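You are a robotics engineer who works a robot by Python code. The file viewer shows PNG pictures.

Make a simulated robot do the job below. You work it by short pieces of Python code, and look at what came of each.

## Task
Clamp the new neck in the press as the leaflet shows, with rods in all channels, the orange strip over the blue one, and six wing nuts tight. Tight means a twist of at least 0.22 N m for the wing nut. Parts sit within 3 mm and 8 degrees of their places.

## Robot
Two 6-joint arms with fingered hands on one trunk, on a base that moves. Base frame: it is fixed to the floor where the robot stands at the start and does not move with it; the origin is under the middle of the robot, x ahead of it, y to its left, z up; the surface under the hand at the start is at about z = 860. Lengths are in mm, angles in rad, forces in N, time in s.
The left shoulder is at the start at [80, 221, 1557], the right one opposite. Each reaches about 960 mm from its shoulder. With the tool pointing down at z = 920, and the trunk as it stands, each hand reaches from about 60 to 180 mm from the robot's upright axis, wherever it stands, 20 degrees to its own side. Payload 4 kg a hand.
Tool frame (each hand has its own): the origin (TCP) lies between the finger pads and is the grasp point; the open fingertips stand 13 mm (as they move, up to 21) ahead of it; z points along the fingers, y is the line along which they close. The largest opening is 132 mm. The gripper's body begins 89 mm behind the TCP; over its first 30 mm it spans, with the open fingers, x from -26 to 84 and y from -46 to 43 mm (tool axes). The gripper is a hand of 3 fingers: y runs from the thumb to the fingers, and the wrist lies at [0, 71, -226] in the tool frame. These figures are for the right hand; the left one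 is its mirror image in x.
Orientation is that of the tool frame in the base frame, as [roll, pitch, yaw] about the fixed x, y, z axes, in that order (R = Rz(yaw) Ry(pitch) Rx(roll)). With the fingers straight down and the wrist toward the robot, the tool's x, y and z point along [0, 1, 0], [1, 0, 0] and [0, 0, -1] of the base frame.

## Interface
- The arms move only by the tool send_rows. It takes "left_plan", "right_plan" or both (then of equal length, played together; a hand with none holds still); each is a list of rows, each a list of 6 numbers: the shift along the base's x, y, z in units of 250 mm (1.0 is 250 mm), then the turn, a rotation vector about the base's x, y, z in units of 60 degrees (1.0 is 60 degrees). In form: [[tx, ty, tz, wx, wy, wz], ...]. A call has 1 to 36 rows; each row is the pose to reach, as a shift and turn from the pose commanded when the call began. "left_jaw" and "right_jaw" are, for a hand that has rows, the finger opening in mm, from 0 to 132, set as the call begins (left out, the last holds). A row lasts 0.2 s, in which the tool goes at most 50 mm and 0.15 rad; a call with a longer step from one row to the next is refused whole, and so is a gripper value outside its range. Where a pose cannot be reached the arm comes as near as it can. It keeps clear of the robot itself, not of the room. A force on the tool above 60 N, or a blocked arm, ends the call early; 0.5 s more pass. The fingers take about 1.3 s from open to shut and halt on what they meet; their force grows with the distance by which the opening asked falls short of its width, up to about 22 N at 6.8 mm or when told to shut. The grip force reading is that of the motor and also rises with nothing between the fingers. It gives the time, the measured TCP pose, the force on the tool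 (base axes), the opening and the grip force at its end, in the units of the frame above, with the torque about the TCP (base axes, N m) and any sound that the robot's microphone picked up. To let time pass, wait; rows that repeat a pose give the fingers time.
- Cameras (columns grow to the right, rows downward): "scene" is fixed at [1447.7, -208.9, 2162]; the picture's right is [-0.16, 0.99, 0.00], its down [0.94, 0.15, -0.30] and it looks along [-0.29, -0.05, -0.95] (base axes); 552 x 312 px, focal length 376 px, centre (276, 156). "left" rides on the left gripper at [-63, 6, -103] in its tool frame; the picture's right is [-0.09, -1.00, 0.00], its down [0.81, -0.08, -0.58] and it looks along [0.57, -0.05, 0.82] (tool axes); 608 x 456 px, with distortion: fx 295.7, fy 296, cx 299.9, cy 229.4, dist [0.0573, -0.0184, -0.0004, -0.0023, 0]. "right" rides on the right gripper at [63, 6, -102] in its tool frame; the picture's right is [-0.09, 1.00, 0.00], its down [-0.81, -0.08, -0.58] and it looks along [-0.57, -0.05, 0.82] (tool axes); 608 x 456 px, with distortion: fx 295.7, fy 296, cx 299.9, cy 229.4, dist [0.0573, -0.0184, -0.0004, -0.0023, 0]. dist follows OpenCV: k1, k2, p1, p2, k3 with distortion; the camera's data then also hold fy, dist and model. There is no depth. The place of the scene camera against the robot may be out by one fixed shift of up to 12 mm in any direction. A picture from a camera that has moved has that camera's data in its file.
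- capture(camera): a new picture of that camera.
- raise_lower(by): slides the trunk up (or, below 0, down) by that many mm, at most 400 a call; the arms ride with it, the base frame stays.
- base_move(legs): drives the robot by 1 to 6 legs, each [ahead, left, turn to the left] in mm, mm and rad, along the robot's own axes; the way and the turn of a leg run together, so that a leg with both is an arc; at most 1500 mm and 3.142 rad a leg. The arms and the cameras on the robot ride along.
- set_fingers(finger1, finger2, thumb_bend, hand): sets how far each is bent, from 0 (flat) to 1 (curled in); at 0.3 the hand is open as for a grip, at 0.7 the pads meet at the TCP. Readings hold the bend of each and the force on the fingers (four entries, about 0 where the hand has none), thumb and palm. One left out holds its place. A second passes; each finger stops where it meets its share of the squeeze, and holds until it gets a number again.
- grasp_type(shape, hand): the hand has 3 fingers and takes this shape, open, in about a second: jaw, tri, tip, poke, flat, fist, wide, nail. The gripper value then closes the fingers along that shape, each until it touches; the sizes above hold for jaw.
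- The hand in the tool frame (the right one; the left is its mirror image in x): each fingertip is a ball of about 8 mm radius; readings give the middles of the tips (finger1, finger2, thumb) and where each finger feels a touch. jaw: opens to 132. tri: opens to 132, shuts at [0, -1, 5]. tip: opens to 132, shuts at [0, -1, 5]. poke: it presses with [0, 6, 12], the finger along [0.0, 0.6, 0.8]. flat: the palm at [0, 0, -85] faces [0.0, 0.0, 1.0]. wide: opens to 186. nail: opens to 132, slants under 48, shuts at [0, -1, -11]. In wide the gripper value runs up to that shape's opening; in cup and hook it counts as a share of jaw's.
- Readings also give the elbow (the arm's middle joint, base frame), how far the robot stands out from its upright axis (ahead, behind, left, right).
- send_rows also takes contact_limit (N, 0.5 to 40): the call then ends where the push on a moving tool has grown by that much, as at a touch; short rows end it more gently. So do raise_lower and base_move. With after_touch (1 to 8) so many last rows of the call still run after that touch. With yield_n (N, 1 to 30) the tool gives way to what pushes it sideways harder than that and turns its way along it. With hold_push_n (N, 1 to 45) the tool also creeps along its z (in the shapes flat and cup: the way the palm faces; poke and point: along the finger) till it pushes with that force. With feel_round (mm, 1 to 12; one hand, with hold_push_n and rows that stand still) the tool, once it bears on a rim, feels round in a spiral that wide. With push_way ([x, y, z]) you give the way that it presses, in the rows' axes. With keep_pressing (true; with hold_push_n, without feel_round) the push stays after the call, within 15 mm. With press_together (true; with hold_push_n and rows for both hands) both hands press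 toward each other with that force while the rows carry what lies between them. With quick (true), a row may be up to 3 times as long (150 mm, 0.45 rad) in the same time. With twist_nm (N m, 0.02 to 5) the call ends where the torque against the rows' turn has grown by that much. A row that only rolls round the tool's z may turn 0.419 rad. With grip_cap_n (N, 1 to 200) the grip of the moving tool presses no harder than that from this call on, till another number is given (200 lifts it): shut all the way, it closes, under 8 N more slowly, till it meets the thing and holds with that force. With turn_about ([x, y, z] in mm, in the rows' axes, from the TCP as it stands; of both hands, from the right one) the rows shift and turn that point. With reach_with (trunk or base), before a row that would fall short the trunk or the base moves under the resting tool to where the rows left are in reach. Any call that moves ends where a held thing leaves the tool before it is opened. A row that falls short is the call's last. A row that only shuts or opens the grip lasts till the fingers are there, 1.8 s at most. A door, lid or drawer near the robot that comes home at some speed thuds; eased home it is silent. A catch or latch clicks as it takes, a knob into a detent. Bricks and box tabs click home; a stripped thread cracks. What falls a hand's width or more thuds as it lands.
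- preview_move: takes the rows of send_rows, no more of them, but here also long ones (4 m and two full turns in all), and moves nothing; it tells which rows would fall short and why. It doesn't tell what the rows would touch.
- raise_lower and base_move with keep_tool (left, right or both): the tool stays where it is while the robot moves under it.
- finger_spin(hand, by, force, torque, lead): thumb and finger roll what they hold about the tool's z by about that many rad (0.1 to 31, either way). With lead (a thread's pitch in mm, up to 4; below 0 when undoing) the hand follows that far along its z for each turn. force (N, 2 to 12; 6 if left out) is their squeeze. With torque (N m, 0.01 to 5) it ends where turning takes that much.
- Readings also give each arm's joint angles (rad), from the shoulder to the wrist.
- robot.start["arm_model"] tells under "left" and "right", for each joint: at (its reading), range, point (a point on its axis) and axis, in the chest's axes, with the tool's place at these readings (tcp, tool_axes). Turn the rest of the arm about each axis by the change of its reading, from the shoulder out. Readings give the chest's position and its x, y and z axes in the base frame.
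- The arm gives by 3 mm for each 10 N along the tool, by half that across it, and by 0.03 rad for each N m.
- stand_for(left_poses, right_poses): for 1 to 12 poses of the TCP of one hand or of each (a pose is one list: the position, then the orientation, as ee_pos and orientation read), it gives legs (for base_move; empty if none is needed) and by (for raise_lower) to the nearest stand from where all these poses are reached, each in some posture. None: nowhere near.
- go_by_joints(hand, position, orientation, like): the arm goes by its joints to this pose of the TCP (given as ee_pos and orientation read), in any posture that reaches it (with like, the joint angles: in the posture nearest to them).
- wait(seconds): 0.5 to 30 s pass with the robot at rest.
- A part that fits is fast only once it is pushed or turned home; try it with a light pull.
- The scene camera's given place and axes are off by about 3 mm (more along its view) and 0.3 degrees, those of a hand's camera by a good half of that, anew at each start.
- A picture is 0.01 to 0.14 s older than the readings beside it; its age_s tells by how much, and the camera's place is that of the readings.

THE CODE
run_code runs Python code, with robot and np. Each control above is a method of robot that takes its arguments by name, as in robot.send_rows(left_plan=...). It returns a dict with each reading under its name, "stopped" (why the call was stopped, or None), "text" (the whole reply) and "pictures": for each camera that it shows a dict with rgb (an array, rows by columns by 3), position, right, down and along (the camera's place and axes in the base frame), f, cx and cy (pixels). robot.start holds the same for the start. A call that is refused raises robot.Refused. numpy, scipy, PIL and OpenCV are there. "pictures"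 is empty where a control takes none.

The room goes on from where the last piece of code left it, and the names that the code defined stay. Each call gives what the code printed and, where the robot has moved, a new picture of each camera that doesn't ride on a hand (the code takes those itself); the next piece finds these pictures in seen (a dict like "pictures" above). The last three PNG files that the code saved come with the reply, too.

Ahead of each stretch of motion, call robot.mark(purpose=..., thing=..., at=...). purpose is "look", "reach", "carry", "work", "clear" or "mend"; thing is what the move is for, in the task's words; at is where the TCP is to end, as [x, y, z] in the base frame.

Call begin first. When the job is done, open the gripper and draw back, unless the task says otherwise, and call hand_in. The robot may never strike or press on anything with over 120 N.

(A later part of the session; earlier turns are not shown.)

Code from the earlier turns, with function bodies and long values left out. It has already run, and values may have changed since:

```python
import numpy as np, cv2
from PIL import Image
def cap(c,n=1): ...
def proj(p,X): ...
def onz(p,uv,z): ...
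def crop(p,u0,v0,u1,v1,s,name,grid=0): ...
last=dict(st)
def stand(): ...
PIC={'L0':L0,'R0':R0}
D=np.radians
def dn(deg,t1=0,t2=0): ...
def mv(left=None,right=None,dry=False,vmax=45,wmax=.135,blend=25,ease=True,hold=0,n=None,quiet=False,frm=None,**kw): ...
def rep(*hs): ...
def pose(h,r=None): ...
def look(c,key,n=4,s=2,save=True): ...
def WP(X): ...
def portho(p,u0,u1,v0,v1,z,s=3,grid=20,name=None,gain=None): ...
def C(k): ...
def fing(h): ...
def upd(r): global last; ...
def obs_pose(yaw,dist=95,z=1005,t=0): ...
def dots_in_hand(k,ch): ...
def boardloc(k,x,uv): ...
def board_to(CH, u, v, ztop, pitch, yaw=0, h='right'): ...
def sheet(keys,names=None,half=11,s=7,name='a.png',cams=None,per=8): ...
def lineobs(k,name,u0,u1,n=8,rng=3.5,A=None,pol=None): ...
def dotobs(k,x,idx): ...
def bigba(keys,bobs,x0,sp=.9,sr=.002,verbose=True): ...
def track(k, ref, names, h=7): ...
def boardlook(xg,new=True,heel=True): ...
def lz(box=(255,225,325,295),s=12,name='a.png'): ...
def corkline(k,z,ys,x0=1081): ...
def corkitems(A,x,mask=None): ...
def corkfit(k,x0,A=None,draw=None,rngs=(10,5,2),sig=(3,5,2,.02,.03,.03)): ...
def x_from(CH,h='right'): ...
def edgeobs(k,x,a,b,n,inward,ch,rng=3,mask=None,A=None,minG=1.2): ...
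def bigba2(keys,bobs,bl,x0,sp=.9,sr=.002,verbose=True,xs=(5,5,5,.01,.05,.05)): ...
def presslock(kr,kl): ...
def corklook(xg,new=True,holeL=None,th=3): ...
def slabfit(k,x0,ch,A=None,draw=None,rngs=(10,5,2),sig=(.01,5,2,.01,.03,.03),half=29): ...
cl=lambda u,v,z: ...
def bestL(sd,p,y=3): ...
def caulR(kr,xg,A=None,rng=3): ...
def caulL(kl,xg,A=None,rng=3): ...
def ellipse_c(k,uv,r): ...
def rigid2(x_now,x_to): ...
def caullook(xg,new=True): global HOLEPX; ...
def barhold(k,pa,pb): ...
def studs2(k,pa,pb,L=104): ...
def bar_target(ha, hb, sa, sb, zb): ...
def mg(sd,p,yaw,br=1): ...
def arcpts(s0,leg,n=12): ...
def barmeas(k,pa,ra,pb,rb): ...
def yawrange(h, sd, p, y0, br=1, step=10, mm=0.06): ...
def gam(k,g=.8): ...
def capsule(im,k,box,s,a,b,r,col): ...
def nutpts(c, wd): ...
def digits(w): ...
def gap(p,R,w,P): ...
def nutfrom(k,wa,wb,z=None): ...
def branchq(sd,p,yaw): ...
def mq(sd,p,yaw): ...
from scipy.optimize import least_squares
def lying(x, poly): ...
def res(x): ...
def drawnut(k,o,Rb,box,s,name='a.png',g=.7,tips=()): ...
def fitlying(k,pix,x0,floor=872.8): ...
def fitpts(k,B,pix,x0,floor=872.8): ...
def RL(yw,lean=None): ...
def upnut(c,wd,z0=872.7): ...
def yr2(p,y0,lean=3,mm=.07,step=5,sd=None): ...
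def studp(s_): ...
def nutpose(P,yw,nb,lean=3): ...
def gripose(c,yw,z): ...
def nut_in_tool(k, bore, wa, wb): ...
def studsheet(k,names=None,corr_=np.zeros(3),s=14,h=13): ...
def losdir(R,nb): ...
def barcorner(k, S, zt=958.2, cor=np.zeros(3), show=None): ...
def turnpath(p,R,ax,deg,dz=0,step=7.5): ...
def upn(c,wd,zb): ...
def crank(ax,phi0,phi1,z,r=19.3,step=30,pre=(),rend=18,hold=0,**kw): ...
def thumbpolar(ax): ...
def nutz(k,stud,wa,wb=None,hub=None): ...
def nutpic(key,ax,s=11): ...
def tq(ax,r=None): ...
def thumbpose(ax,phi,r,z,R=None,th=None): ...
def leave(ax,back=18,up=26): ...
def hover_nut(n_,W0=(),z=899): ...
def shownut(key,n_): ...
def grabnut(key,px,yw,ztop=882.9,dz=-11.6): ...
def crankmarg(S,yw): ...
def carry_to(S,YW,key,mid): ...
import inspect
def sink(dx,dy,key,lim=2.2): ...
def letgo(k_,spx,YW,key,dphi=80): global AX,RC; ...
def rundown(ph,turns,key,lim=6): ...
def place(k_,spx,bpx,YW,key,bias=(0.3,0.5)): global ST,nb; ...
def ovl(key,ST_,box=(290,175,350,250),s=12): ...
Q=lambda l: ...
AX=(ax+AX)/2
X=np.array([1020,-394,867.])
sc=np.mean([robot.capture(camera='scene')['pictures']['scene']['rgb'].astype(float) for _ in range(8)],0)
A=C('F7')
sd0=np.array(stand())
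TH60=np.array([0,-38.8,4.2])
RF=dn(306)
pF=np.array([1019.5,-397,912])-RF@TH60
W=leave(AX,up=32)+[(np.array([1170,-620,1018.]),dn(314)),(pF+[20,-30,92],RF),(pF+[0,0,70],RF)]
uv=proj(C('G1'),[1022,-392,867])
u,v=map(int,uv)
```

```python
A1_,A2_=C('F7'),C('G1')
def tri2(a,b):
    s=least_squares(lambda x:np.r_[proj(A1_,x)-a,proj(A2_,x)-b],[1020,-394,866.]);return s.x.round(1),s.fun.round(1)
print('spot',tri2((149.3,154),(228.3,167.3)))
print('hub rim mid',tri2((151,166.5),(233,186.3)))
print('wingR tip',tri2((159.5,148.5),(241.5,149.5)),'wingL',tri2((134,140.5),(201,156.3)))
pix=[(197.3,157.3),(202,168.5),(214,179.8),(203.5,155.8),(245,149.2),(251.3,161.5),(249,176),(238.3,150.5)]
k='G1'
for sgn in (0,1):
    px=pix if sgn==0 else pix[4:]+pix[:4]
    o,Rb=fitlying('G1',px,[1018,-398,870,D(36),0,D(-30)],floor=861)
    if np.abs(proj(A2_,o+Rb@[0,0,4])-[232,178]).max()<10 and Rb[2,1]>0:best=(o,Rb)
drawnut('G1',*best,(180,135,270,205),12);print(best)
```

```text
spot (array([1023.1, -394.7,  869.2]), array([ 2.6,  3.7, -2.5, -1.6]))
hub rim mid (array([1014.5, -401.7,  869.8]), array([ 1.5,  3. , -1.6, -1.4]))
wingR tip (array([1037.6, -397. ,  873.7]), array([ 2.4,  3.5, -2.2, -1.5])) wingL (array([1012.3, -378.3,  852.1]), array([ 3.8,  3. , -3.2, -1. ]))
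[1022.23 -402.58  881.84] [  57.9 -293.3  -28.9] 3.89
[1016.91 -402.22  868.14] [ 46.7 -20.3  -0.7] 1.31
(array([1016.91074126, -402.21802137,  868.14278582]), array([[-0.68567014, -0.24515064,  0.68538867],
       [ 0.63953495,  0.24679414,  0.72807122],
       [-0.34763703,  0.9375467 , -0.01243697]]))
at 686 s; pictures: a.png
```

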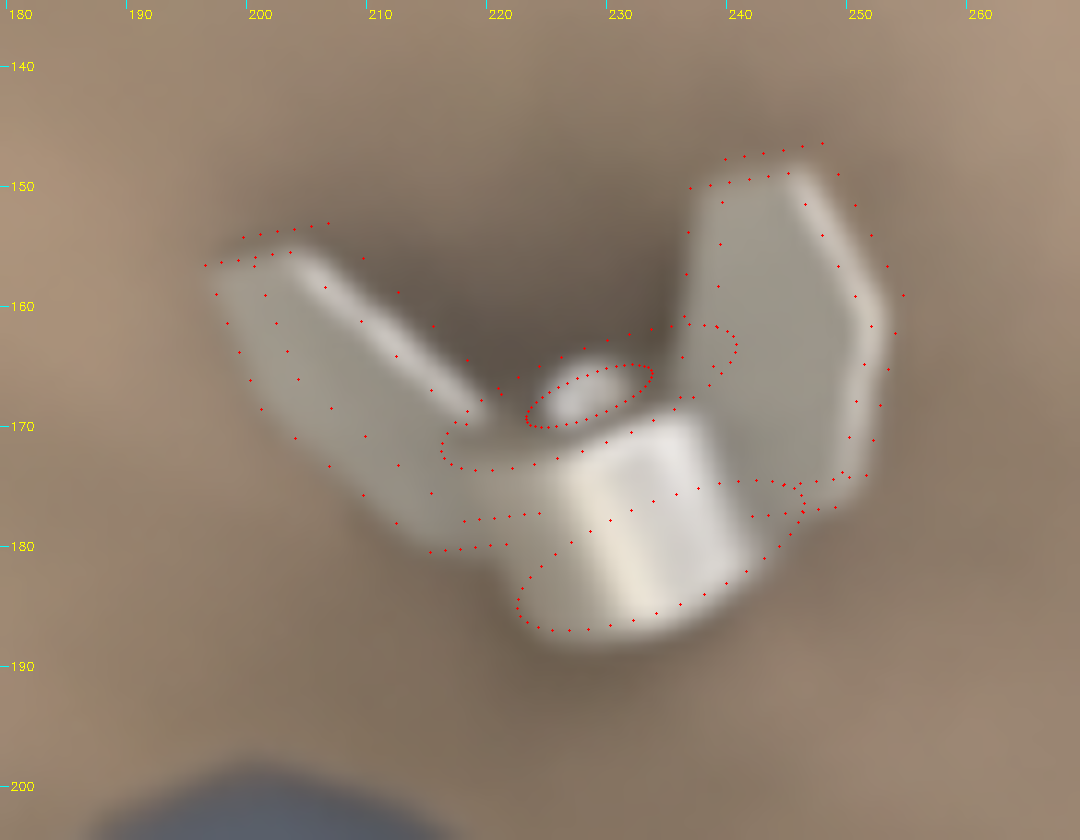

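```python
o,Rb=best;ua=np.array([np.cos(D(46.7)),np.sin(D(46.7)),0])
RF=dn(302);TH86=np.array([0,-52.0,4.2])
cp=np.r_[(o+ua*3.0)[:2],875+8]
robot.mark(purpose='mend',thing='fallen wing nut',at=list(map(float,cp-RF@TH86)))
mv(right=[(cp+[0,0,9]-RF@TH86,RF)],right_jaw=86,hold=1,vmax=9,quiet=True);rep('right');fing('right')
look('right','G2',n=8,save=False)
p,R=pose('right');print('thumb',p+R@np.array(last['right_fingertips'][2]),cp)
uv=proj(C('G2'),o+ua*6);u,v=map(int,uv)
drawnut('G2',o,Rb,(u-55,v-40,u+55,v+55),10,tips=[(last['right_fingertips'][2],8)]);
```

```text
>> ["right joints allow a turn about the tool's z of: [5.236, -0.873]"]
t 687.6 stopped None | stand [1668.1   -684.8     -3.054 1507.5  ]
  right [1046.9 -444.6  895.5] rd- [-1.5 -0.   0.4] yaw -57.94 z [-0.005  0.001] F [0.1, -0.4, 0.4] T [-0.02, -0.01, 0.01] w 85.6 g 0.1 q [ 0.02  0.29  1.29 -0.64 -1.26 -1.96]
  tips [[12.1, 51.5, 5.0], [-11.0, 50.4, 4.7], [0.1, -51.6, 3.6]] ff [0.1, 0.1, 0.0, 0.1, 0.0, 0.1] touch None
thumb [1019.55492002 -400.8087595   892.08493806] [1018.96819632 -400.0347031   883.        ]
at 688 s; pictures: scene, a.png
```

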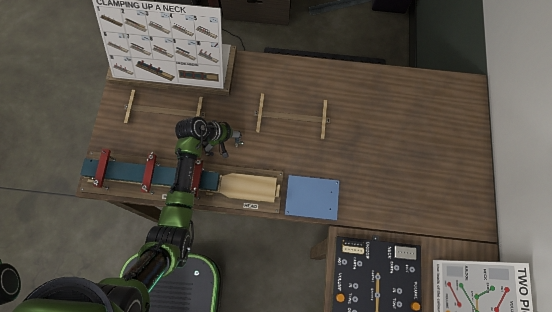

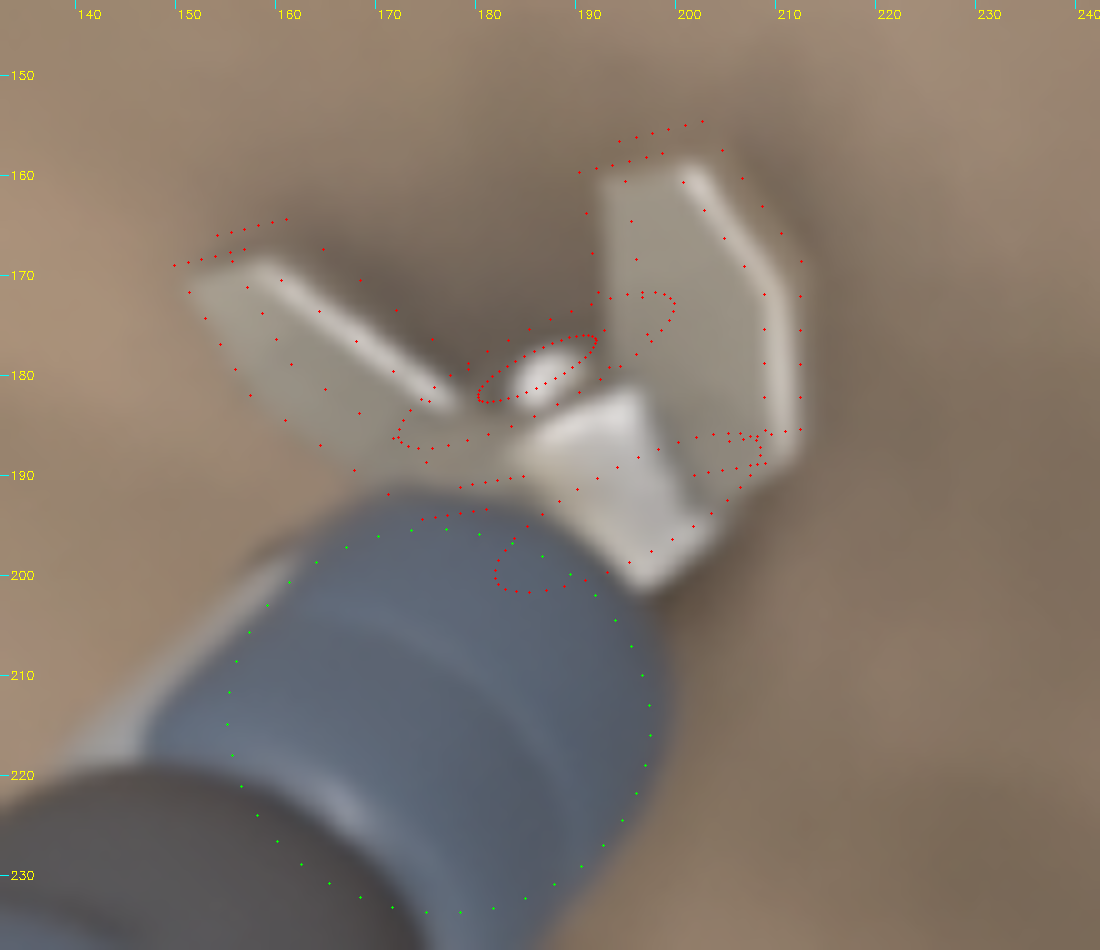

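```python
pix=[(151,170.5),(156.7,182.5),(169.5,193),(158,168.9),(200.5,159.3),(209.3,173),(209.3,188.3),(192.5,160.7)]
o,Rb=fitlying('G2',pix[4:]+pix[:4],[1017,-402,868,D(46),D(-20),0],floor=861)
az=np.degrees(np.arctan2(Rb[1,2],Rb[0,2]));ua=np.array([np.cos(D(az)),np.sin(D(az)),0])
cp=np.r_[(o+ua*2.8)[:2],875+8];print(cp,az)
p,R=pose('right');TH86=np.array([0.2,-51.8,4.0])
t0=cp-R@TH86
mv(right=[(t0+[0,0,4],R),(t0-[0,0,3],R)],vmax=1.8,blend=1,contact_limit=1.8,quiet=True);rep('right');fing('right')
def lyview(key,o=None,Rb=None):
    look('right',key,n=8,save=False);p,R=pose('right');t=p+R@TH86;print('thumb',t.round(2))
    uv=proj(C(key),t);u,v=map(int,uv)
    if o is None:crop(gam(key,.75),u-50,v-60,u+60,v+30,11,'a.png',5)
    else:drawnut(key,o,Rb,(u-50,v-60,u+60,v+30),11,tips=[(TH86,8)])
lyview('G3',o,Rb)
```

```text
[1015.63 -401.84  867.79] [ 44.2 -18.4  -3.3] 3.44
[1017.6353855  -399.88899842  883.        ] 44.16883177251876
  >> ["right joints allow a turn about the tool's z of: [5.236, -0.873]"]
t 689.6 stopped None | stand [1667.9   -684.8     -3.054 1507.6  ]
  right [1044.5 -442.4  884.9] rd- [0.1 0.  0.8] yaw -58.05 z [-0.008  0.003] F [0.1, -0.8, 1.0] T [0.05, 0.05, 0.02] w 85.7 g 0.0 q [ 0.02  0.3   1.24 -0.65 -1.23 -1.93]
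  tips [[12.1, 51.5, 5.0], [-11.0, 50.4, 4.7], [0.1, -51.6, 3.6]] ff [0.0, 0.0, 0.0, 0.0, 1.6, 0.0] touch [None, None, [0.7, -52.7, 11.8]]
thumb [1017.18 -398.36  881.22]
at 690 s; pictures: scene, a.png
```

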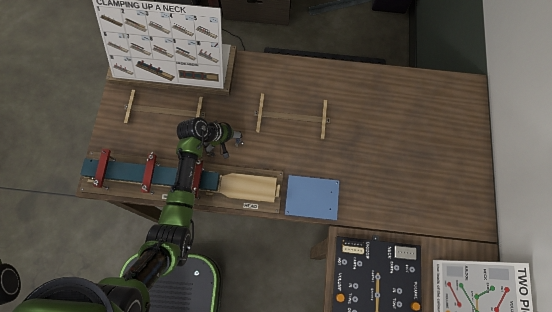

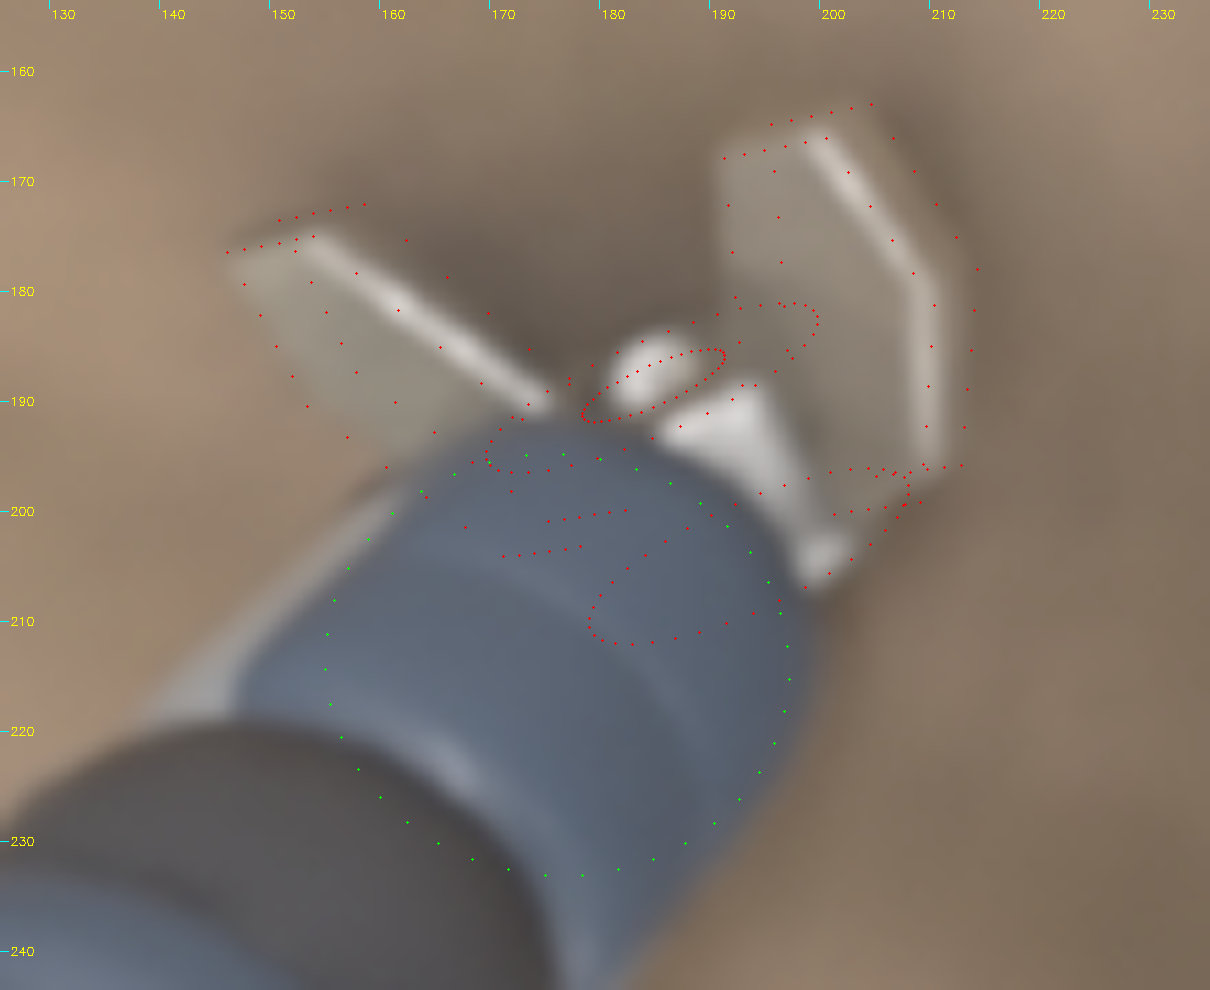

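```python
ua=np.array([np.cos(D(45)),np.sin(D(45)),0])
def stroke(s,dz,key,n=6,push=2.0):
    rows=[list(np.r_[(-ua*s+[0,0,dz])*(i+1)/n/250,0,0,0]) for i in range(n)]
    kw=dict(hold_push_n=push) if push else {}
    r=upd(robot.send_rows(right_plan=rows,**kw));rep('right');fing('right');lyview(key)
stroke(9,0,'G4')
```

```text
t 691.3 stopped None | stand [1668.    -684.8     -3.054 1507.5  ]
  right [1038.  -448.6  885.6] rd- [-0.4  0.1 -0.1] yaw -58.13 z [-0.01   0.005] F [0.0, 1.1, 2.9] T [0.11, 0.04, -0.02] w 86.1 g 0.0 q [ 0.01  0.32  1.21 -0.66 -1.23 -1.92]
  tips [[12.1, 51.5, 5.0], [-11.0, 50.4, 4.7], [0.2, -52.7, 4.2]] ff [0.1, 0.0, 0.0, 0.1, 2.5, 0.0] touch [None, None, [4.8, -56.2, 12.0]]
thumb [1010.8  -404.43  882.1 ]
at 691 s; pictures: scene, a.png
```

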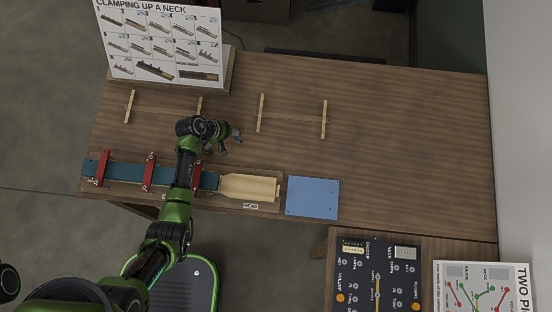

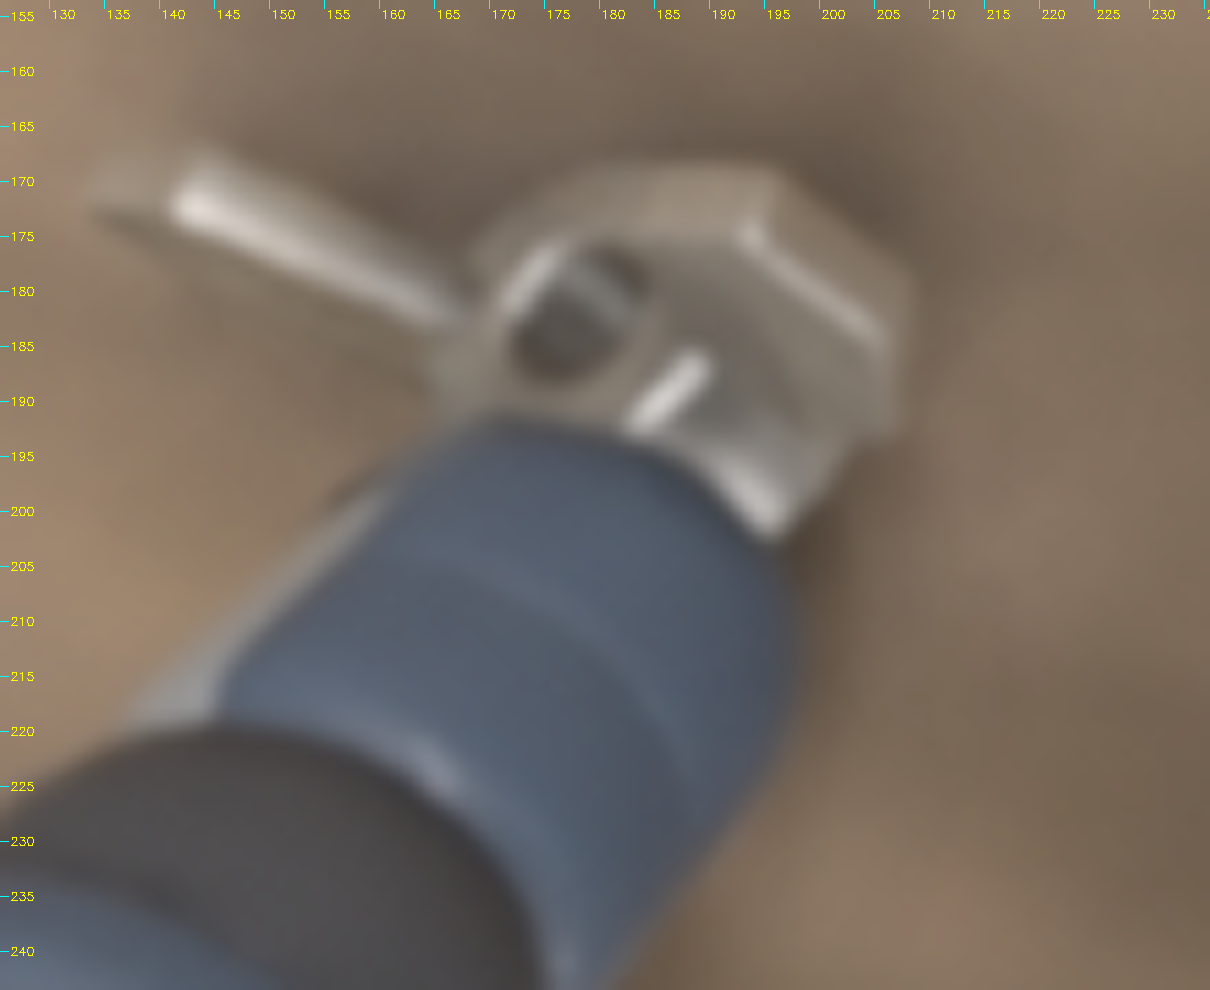

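```python
def fit3(k_,B,pix,x0,floor=860):
    A=C(k_);pix=np.array(pix,float);NP=np.array([[7.3*np.cos(a),7.3*np.sin(a),-.8] for a in np.linspace(0,6.28,60)])
    def res(x):
        o,Rb=lying(x,None);return np.r_[(proj(A,o+np.array(B)@Rb.T)-pix).ravel(),((o+NP@Rb.T)[:,2].min()-floor)*1.5]
    s=least_squares(res,x0);print(s.x[:3].round(2),np.degrees(s.x[3:6]).round(1),np.abs(s.fun[:-1]).max().round(2));return lying(s.x,None)
o,Rb=fit3('G4',[(0,0,8.1),(16,1.5,17.1),(11.1,1.5,17.1),(-16,1.5,17.1),(-17,1.5,9.9)],[(178,182.3),(133.5,172.3),(141.8,172.5),(193.5,175),(205,184.5)],[1012,-404,867,D(45),D(-20),D(30)])
p,R=pose('right');t=p+R@np.array([0.2,-52.5,4.0]);print('thumb in body',Rb.T@(t-o),'touch',Rb.T@(p+R@np.array(last['right_touch'][2])-o))
drawnut('G4',o,Rb,(125,150,235,240),11,tips=[(TH86,8)]);
```

```text
[1013.12 -404.75  866.72] [ 47.5 -24.4  26.9] 0.97
thumb in body [-3.52259911 14.0378072   5.9535531 ] touch [2.63111623 6.32110563 7.15117759]
at 691 s; pictures: a.png
```

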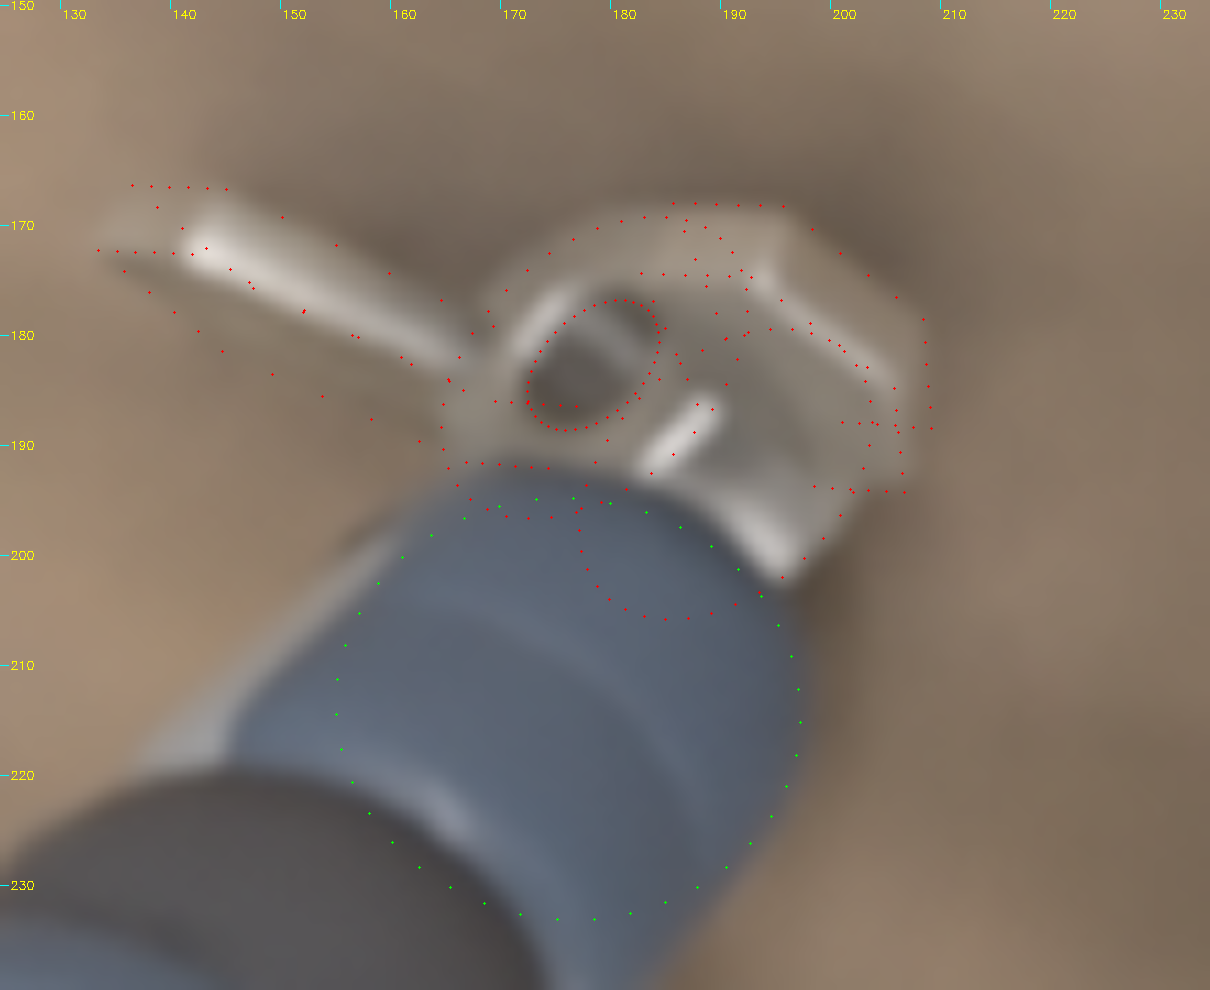

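```python
ua=np.array([np.cos(D(47+13)),np.sin(D(47+13)),0])
stroke(8.3,-3.2,'G5')
```

```text
t 693.0 stopped None | stand [1667.4   -684.8     -3.054 1507.5  ]
  right [1033.3 -455.9  881.9] rd- [-0.4  0.4 -0.5] yaw -58.10 z [-0.004 -0.004] F [0.3, 0.7, 0.0] T [-0.02, 0.03, 0.0] w 85.1 g 0.0 q [ 0.    0.34  1.18 -0.65 -1.23 -1.9 ]
  tips [[12.1, 51.5, 5.0], [-11.0, 50.4, 4.7], [0.0, -52.0, 3.5]] ff [0.0, 0.0, 0.1, 0.0, 0.0, 0.0] touch None
thumb [1006.09 -411.84  877.87]
at 693 s; pictures: scene, a.png
```

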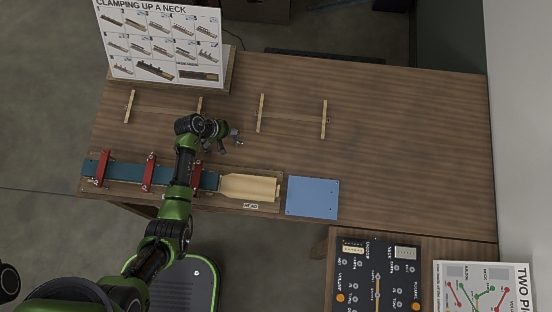

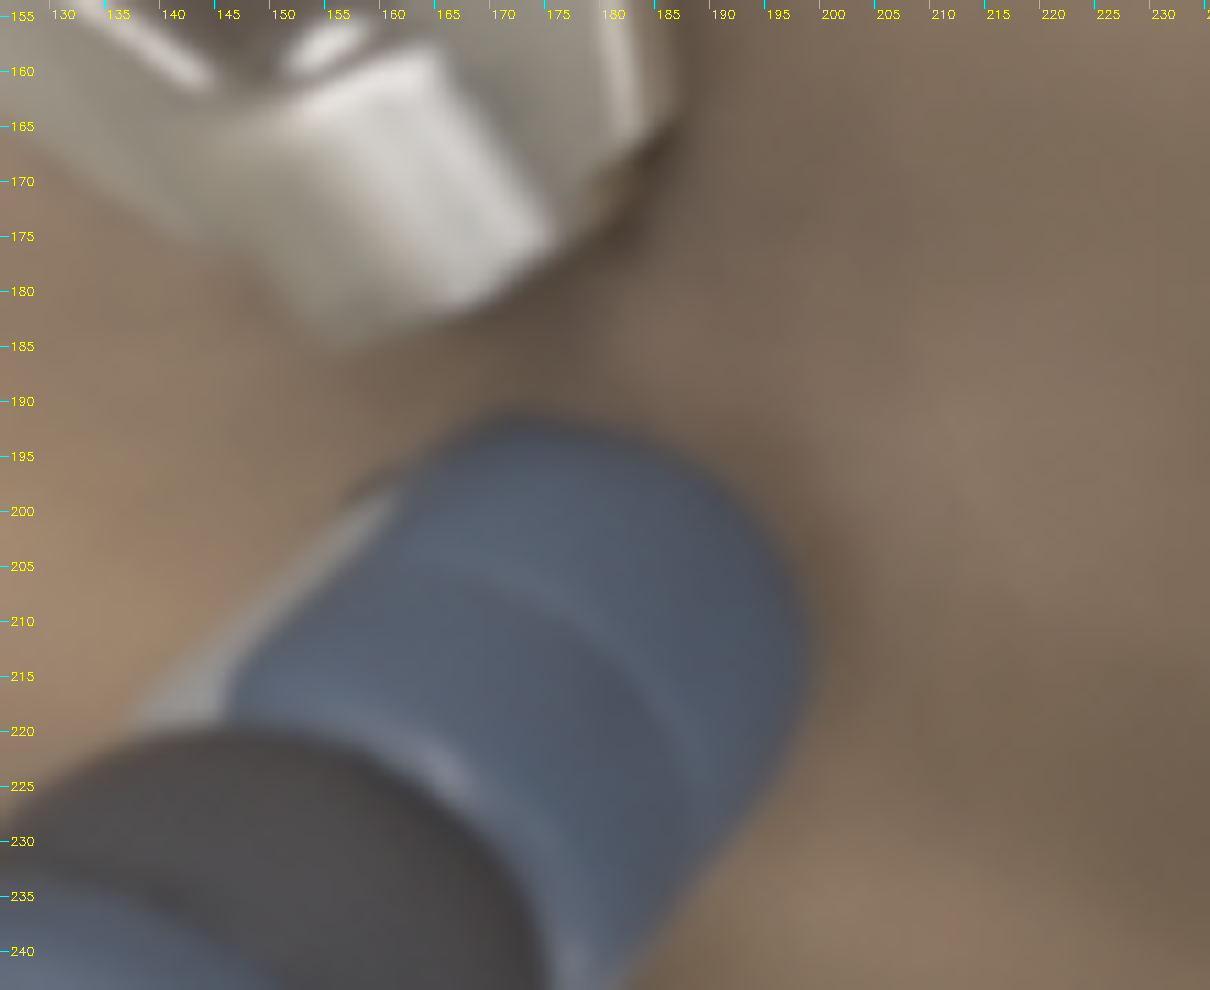

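```python
crop(gam('G5',.75),105,120,215,210,11,'a.png',5)
Image.fromarray(gam('G5',.8) if isinstance(gam('G5',.8),np.ndarray) else PIC['G5']['rgb']).save('b.png')
```

```text
at 693 s; pictures: a.png, b.png
```

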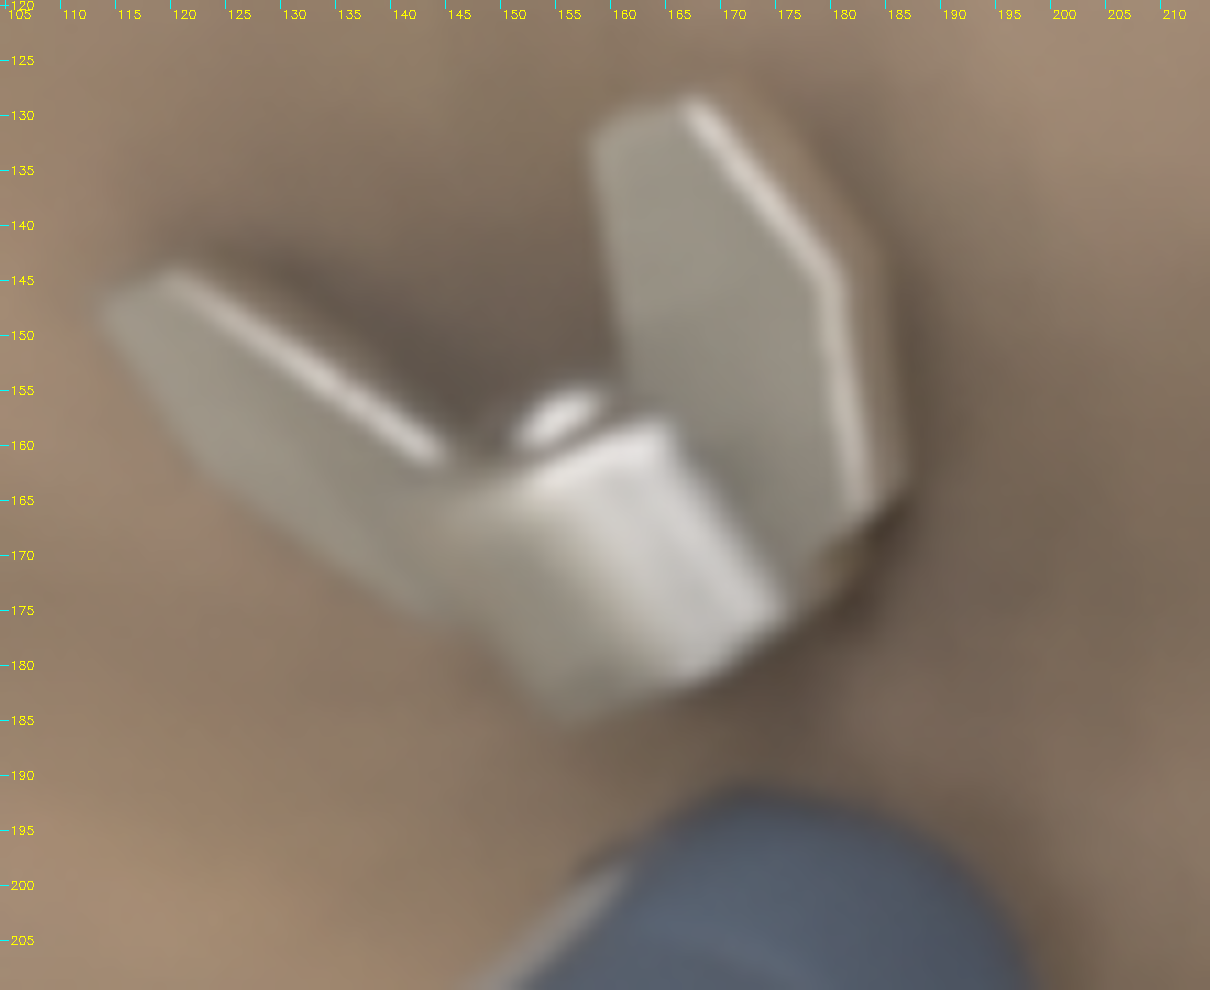

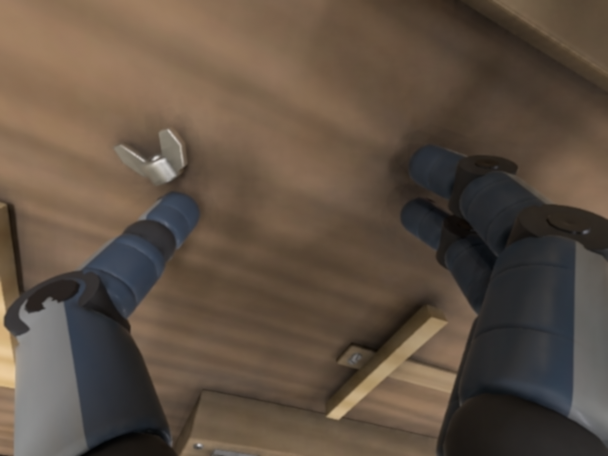

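```python
BW=[(16,1.5,17.1),(17,1.5,9.9),(11.6,1.5,1.9),(11.1,1.5,17.1),(-16,1.5,17.1),(-17,1.5,9.9),(-11.6,1.5,1.9),(-11.1,1.5,17.1)]
o,Rb=fit3('G5',BW,[(113.3,147.7),(123,162.5),(141,175.5),(120.3,144.8),(167,129.3),(179.3,145),(181.8,166),(158.3,131.7)],[1015,-402,867,D(45),D(-20),D(0)])
drawnut('G5',o,Rb,(105,120,215,210),11,tips=[(TH86,8)]);
```

```text
[1014.83 -401.84  866.56] [ 46.7 -18.3  -3. ] 2.0
at 693 s; pictures: a.png
```

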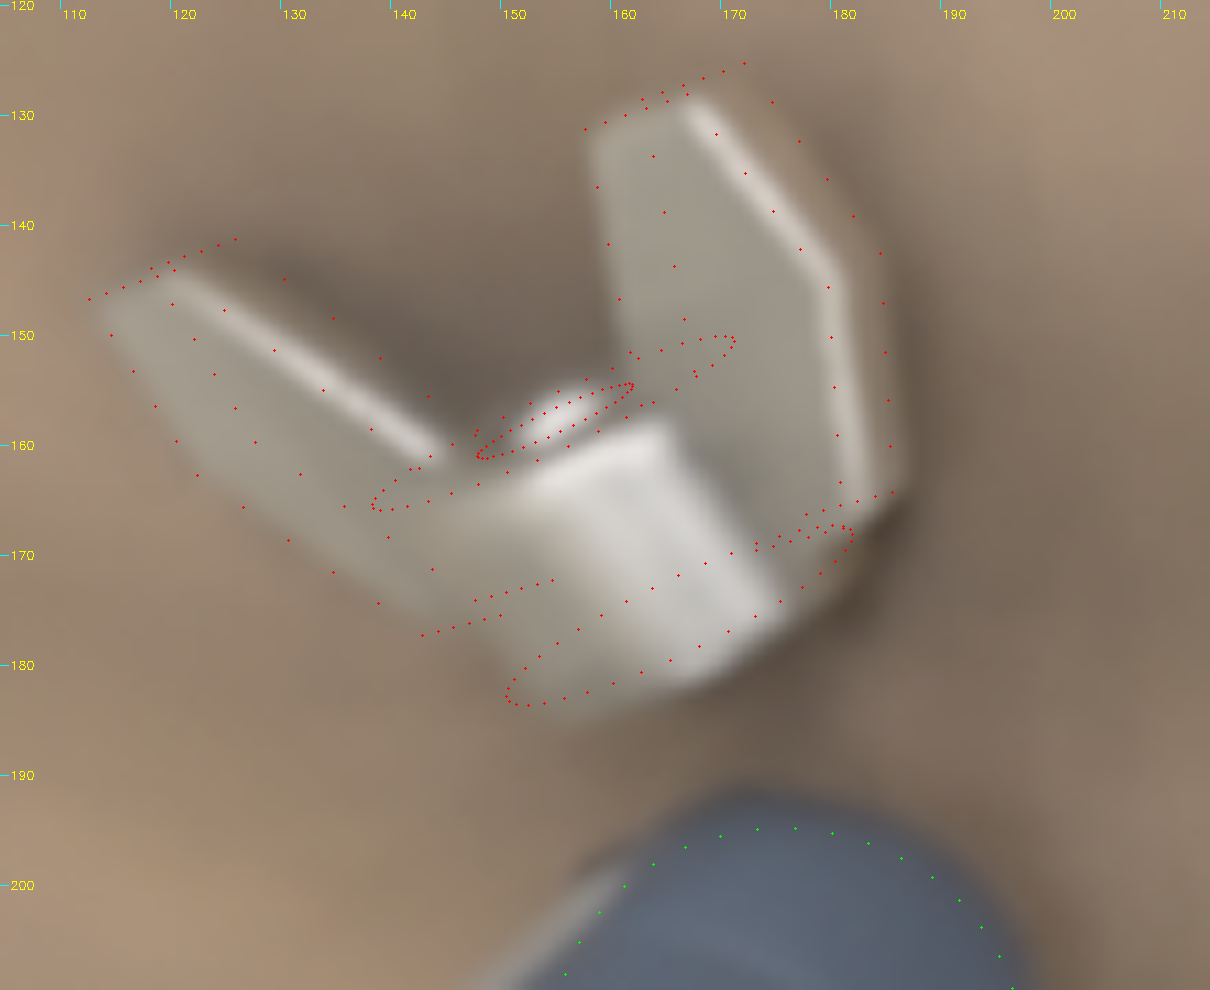

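```python
ua=np.array([np.cos(D(46.7)),np.sin(D(46.7)),0]);oF=o.copy()
cp=np.r_[(o+ua*1.5)[:2],882];RF=dn(308)
p,R=pose('right')
robot.mark(purpose='mend',thing='fallen wing nut',at=list(map(float,cp+[0,0,6])))
mv(right=[(p+[0,0,16],R),(np.r_[cp[:2]-RF[:2,1]*1.2,908],RF)],blend=12,quiet=True)
r=upd(robot.grasp_type(shape='poke',hand='right'));rep('right');fing('right')
look('right','G6',n=8,save=False);Image.fromarray(gam('G6',.8)).save('b.png')
uv=proj(C('G6'),o+ua*6);u,v=map(int,uv)
drawnut('G6',o,Rb,(u-55,v-40,u+55,v+65),10,tips=[(t_,8) for t_ in last['right_fingertips']]);
```

```text
>> ["right joints allow a turn about the tool's z of: [1.571, -0.698]"]
t 696.0 stopped None | stand [1667.5   -684.5     -3.054 1507.5  ]
  right [1015.7 -400.   907.6] rd- [-0.2 -0.5 -0.8] yaw -52.03 z [-0.001  0.004] F [0.3, -0.4, -0.4] T [0.01, 0.01, 0.04] w 0.3 g 0.0 q [ 0.12  0.36  1.22 -0.58 -1.15 -2.14]
  tips [[11.4, 13.4, -19.7], [-12.1, 13.1, -19.9], [-0.1, 25.9, -10.6]] ff [0.0, 0.0, 0.0, 0.0, 0.1, 0.0] touch None
Traceback (most recent call last):
  File "code358", line 7, in <module>
    look('right','G6',n=8,save=False);Image.fromarray(gam('G6',.8)).save('b.png')
                                      ~~~~~~~~~~~~~~~^^^^^^^^^^^^^^
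AttributeError: 'dict' object has no attribute '__array_interface__'
at 696 s; pictures: scene
```

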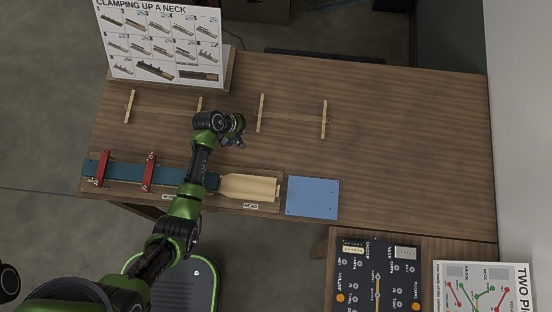

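```python
print('\n'.join(l for l in r['text'].split('\n') if not l.startswith('left')))
Image.fromarray(cv2.resize(gam('G6',.8)['rgb'],None,fx=2,fy=2,interpolation=cv2.INTER_CUBIC)).save('b.png')
```

```text
clock: 696.0
right_ee_pos: [1015.5, -400.5, 906.8]
right_orientation: [-3.138, -0.002, 0.662]
right_force: [0.3, -0.4, -0.4]
right_torque: [0.01, 0.01, 0.04]
right_width: 0.3
right_finger_force: 0.0
right_shape: poke
right_bend: [0.75, 0.75, 0.7]
right_finger forces: [0.0, 0.0, 0.0, 0.0, 0.1, 0.0]
right_fingertips: [[11.4, 13.4, -19.7], [-12.1, 13.1, -19.9], [-0.1, 25.9, -10.6]]
right_joint angles: [0.117, 0.361, 0.0, 1.216, -0.576, -1.15, -2.138]
right_elbow: [1399.8, -468.9, 1169.9]
trunk travel left (down, up): [-760.0, 80.0]
robot x, y, heading: [1667.3, -684.1, -3.054]
stands out: [668.0, 290.0, 475.0, 391.0]
chest position: [1667.5, -684.5, 1507.5]
chest axes: [[-0.9962, -0.087, -0.0021], [0.087, -0.9962, -0.0001], [-0.0021, -0.0002, 1.0]]
at 696 s; pictures: b.png
```

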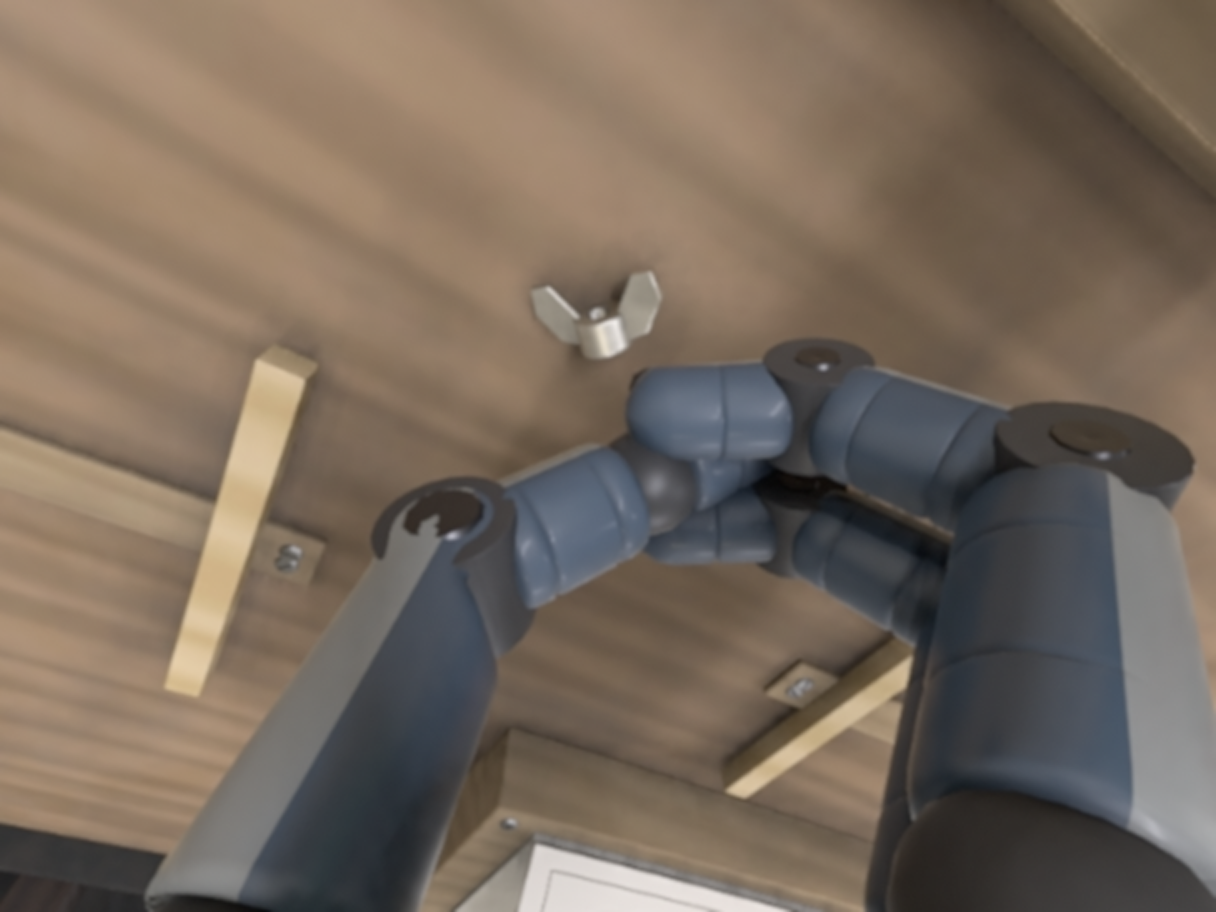

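```python
o,Rb=fit3('G5',BW,[(113.3,147.7),(123,162.5),(141,175.5),(120.3,144.8),(167,129.3),(179.3,145),(181.8,166),(158.3,131.7)],[1015,-402,867,D(45),D(-20),D(0)])
F2=np.array([-12,51.0,4.8])
for yw in (227,235,245):
    RF=dn(yw);cp=np.r_[(o+ua*2)[:2],882]
    W=[(cp+[0,0,16]-RF@F2,RF),(cp-RF@F2,RF),(cp-ua*28-[0,0,8]-RF@F2,RF)]
    print(yw,W[1][0].round(1));mv(right=W,dry=True)
for ww in(86,):
    RF=dn(230);t=cp-RF@F2+RF@np.array([0,-52,4]);print('thumb',t,WP(t))
print(WP(onz(C('G6'),(520,25),878)),WP(onz(C('G6'),(600,95),878)),WP(onz(C('G6'),(500,3),860)),WP(onz(C('G6'),(604,103),860)))
```

```text
[1014.83 -401.84  866.56] [ 46.7 -18.3  -3. ] 2.0
227 [1059.8 -371.3  886.8]
  plan right n 13 minmarg 0.16 maxdq 0.17 elbowz 1170 err 0.0 q end [ 0.14  0.65  0.65 -0.52 -1.77 -0.85] elbow [1312. -459. 1231.]
dry ok True
235 [1055.3 -365.5  886.8]
  plan right n 12 minmarg 0.23 maxdq 0.16 elbowz 1170 err 0.0 q end [ 0.13  0.63  0.69 -0.58 -1.71 -0.97] elbow [1317. -459. 1227.]
dry ok True
245 [1048.6 -359.2  886.8]
  plan right n 11 minmarg 0.32 maxdq 0.16 elbowz 1170 err 0.0 q end [ 0.14  0.61  0.72 -0.64 -1.63 -1.12] elbow [1323. -459. 1222.]
dry ok True
thumb [1091.5967618  -329.19848982  882.8       ] [335.07525176 -91.99282746 882.8       ]
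[229.16006387 -81.2963671  878.        ] [181.52527892 -81.09828022 878.        ] [232.58698422 -75.54706005 860.        ] [160.51036372 -77.28053364 860.        ]
at 696 s; pictures: scene
```

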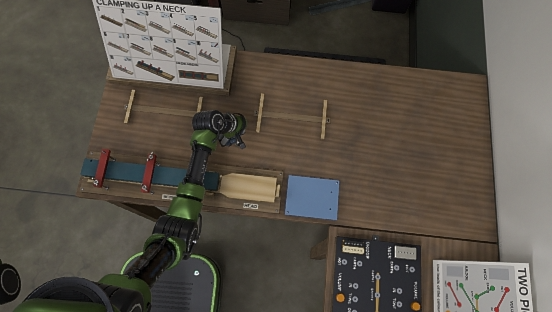

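```python
r=upd(robot.grasp_type(shape='nail',hand='right'))
r=upd(robot.set_fingers(finger1=0.33,finger2=0.41,thumb_bend=0.52,hand='right'));rep('right');fing('right')
F2=np.array(last['right_fingertips'][1]);RF=dn(228);cp=np.r_[(o+ua*1.5)[:2],882]
robot.mark(purpose='mend',thing='fallen wing nut',at=list(map(float,cp-RF@F2)))
mv(right=[(cp+[0,0,12]-RF@F2,RF)],hold=1,quiet=True);rep('right');fing('right')
look('right','G7',n=8,save=False)
uv=proj(C('G7'),o+ua*6);u,v=map(int,uv)
drawnut('G7',o,Rb,(u-50,v-45,u+60,v+55),10,tips=[(t_,8) for t_ in last['right_fingertips']]);
Image.fromarray(gam('G7',.8)['rgb']).save('b.png')
```

```text
t 698.1 stopped None | stand [1667.5   -684.5     -3.054 1507.5  ]
  right [1015.7 -400.   907.5] rd- [-0.2 -0.5 -0.7] yaw -52.03 z [-0.001  0.004] F [-0.7, -0.4, -0.1] T [-0.02, 0.01, -0.01] w 96.1 g 0.1 q [ 0.12  0.36  1.22 -0.58 -1.15 -2.14]
  tips [[12.3, 70.0, 4.3], [-11.5, 57.6, 4.6], [-0.4, -41.6, 4.4]] ff [0.0, 0.1, 0.0, 0.1, 0.0, 0.0] touch None
  >> ["right joints allow a turn about the tool's z of: [0.524, -1.92]"]
t 700.9 stopped None | stand [1667.4   -685.3     -3.054 1506.7  ]
  right [1062.7 -366.6  898.1] rd- [-0.2  1.1  0.6] yaw -131.74 z [-0.003 -0.005] F [0.2, 0.4, -0.5] T [-0.01, 0.0, -0.04] w 94.0 g 0.1 q [ 0.18  0.52  0.94 -0.57 -1.86 -0.99]
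  tips [[12.3, 70.0, 4.3], [-12.3, 55.9, 5.3], [-0.3, -39.1, 4.3]] ff [0.1, 0.0, 0.1, 0.0, 0.0, 0.0] touch None
at 701 s; pictures: scene, a.png, b.png
```

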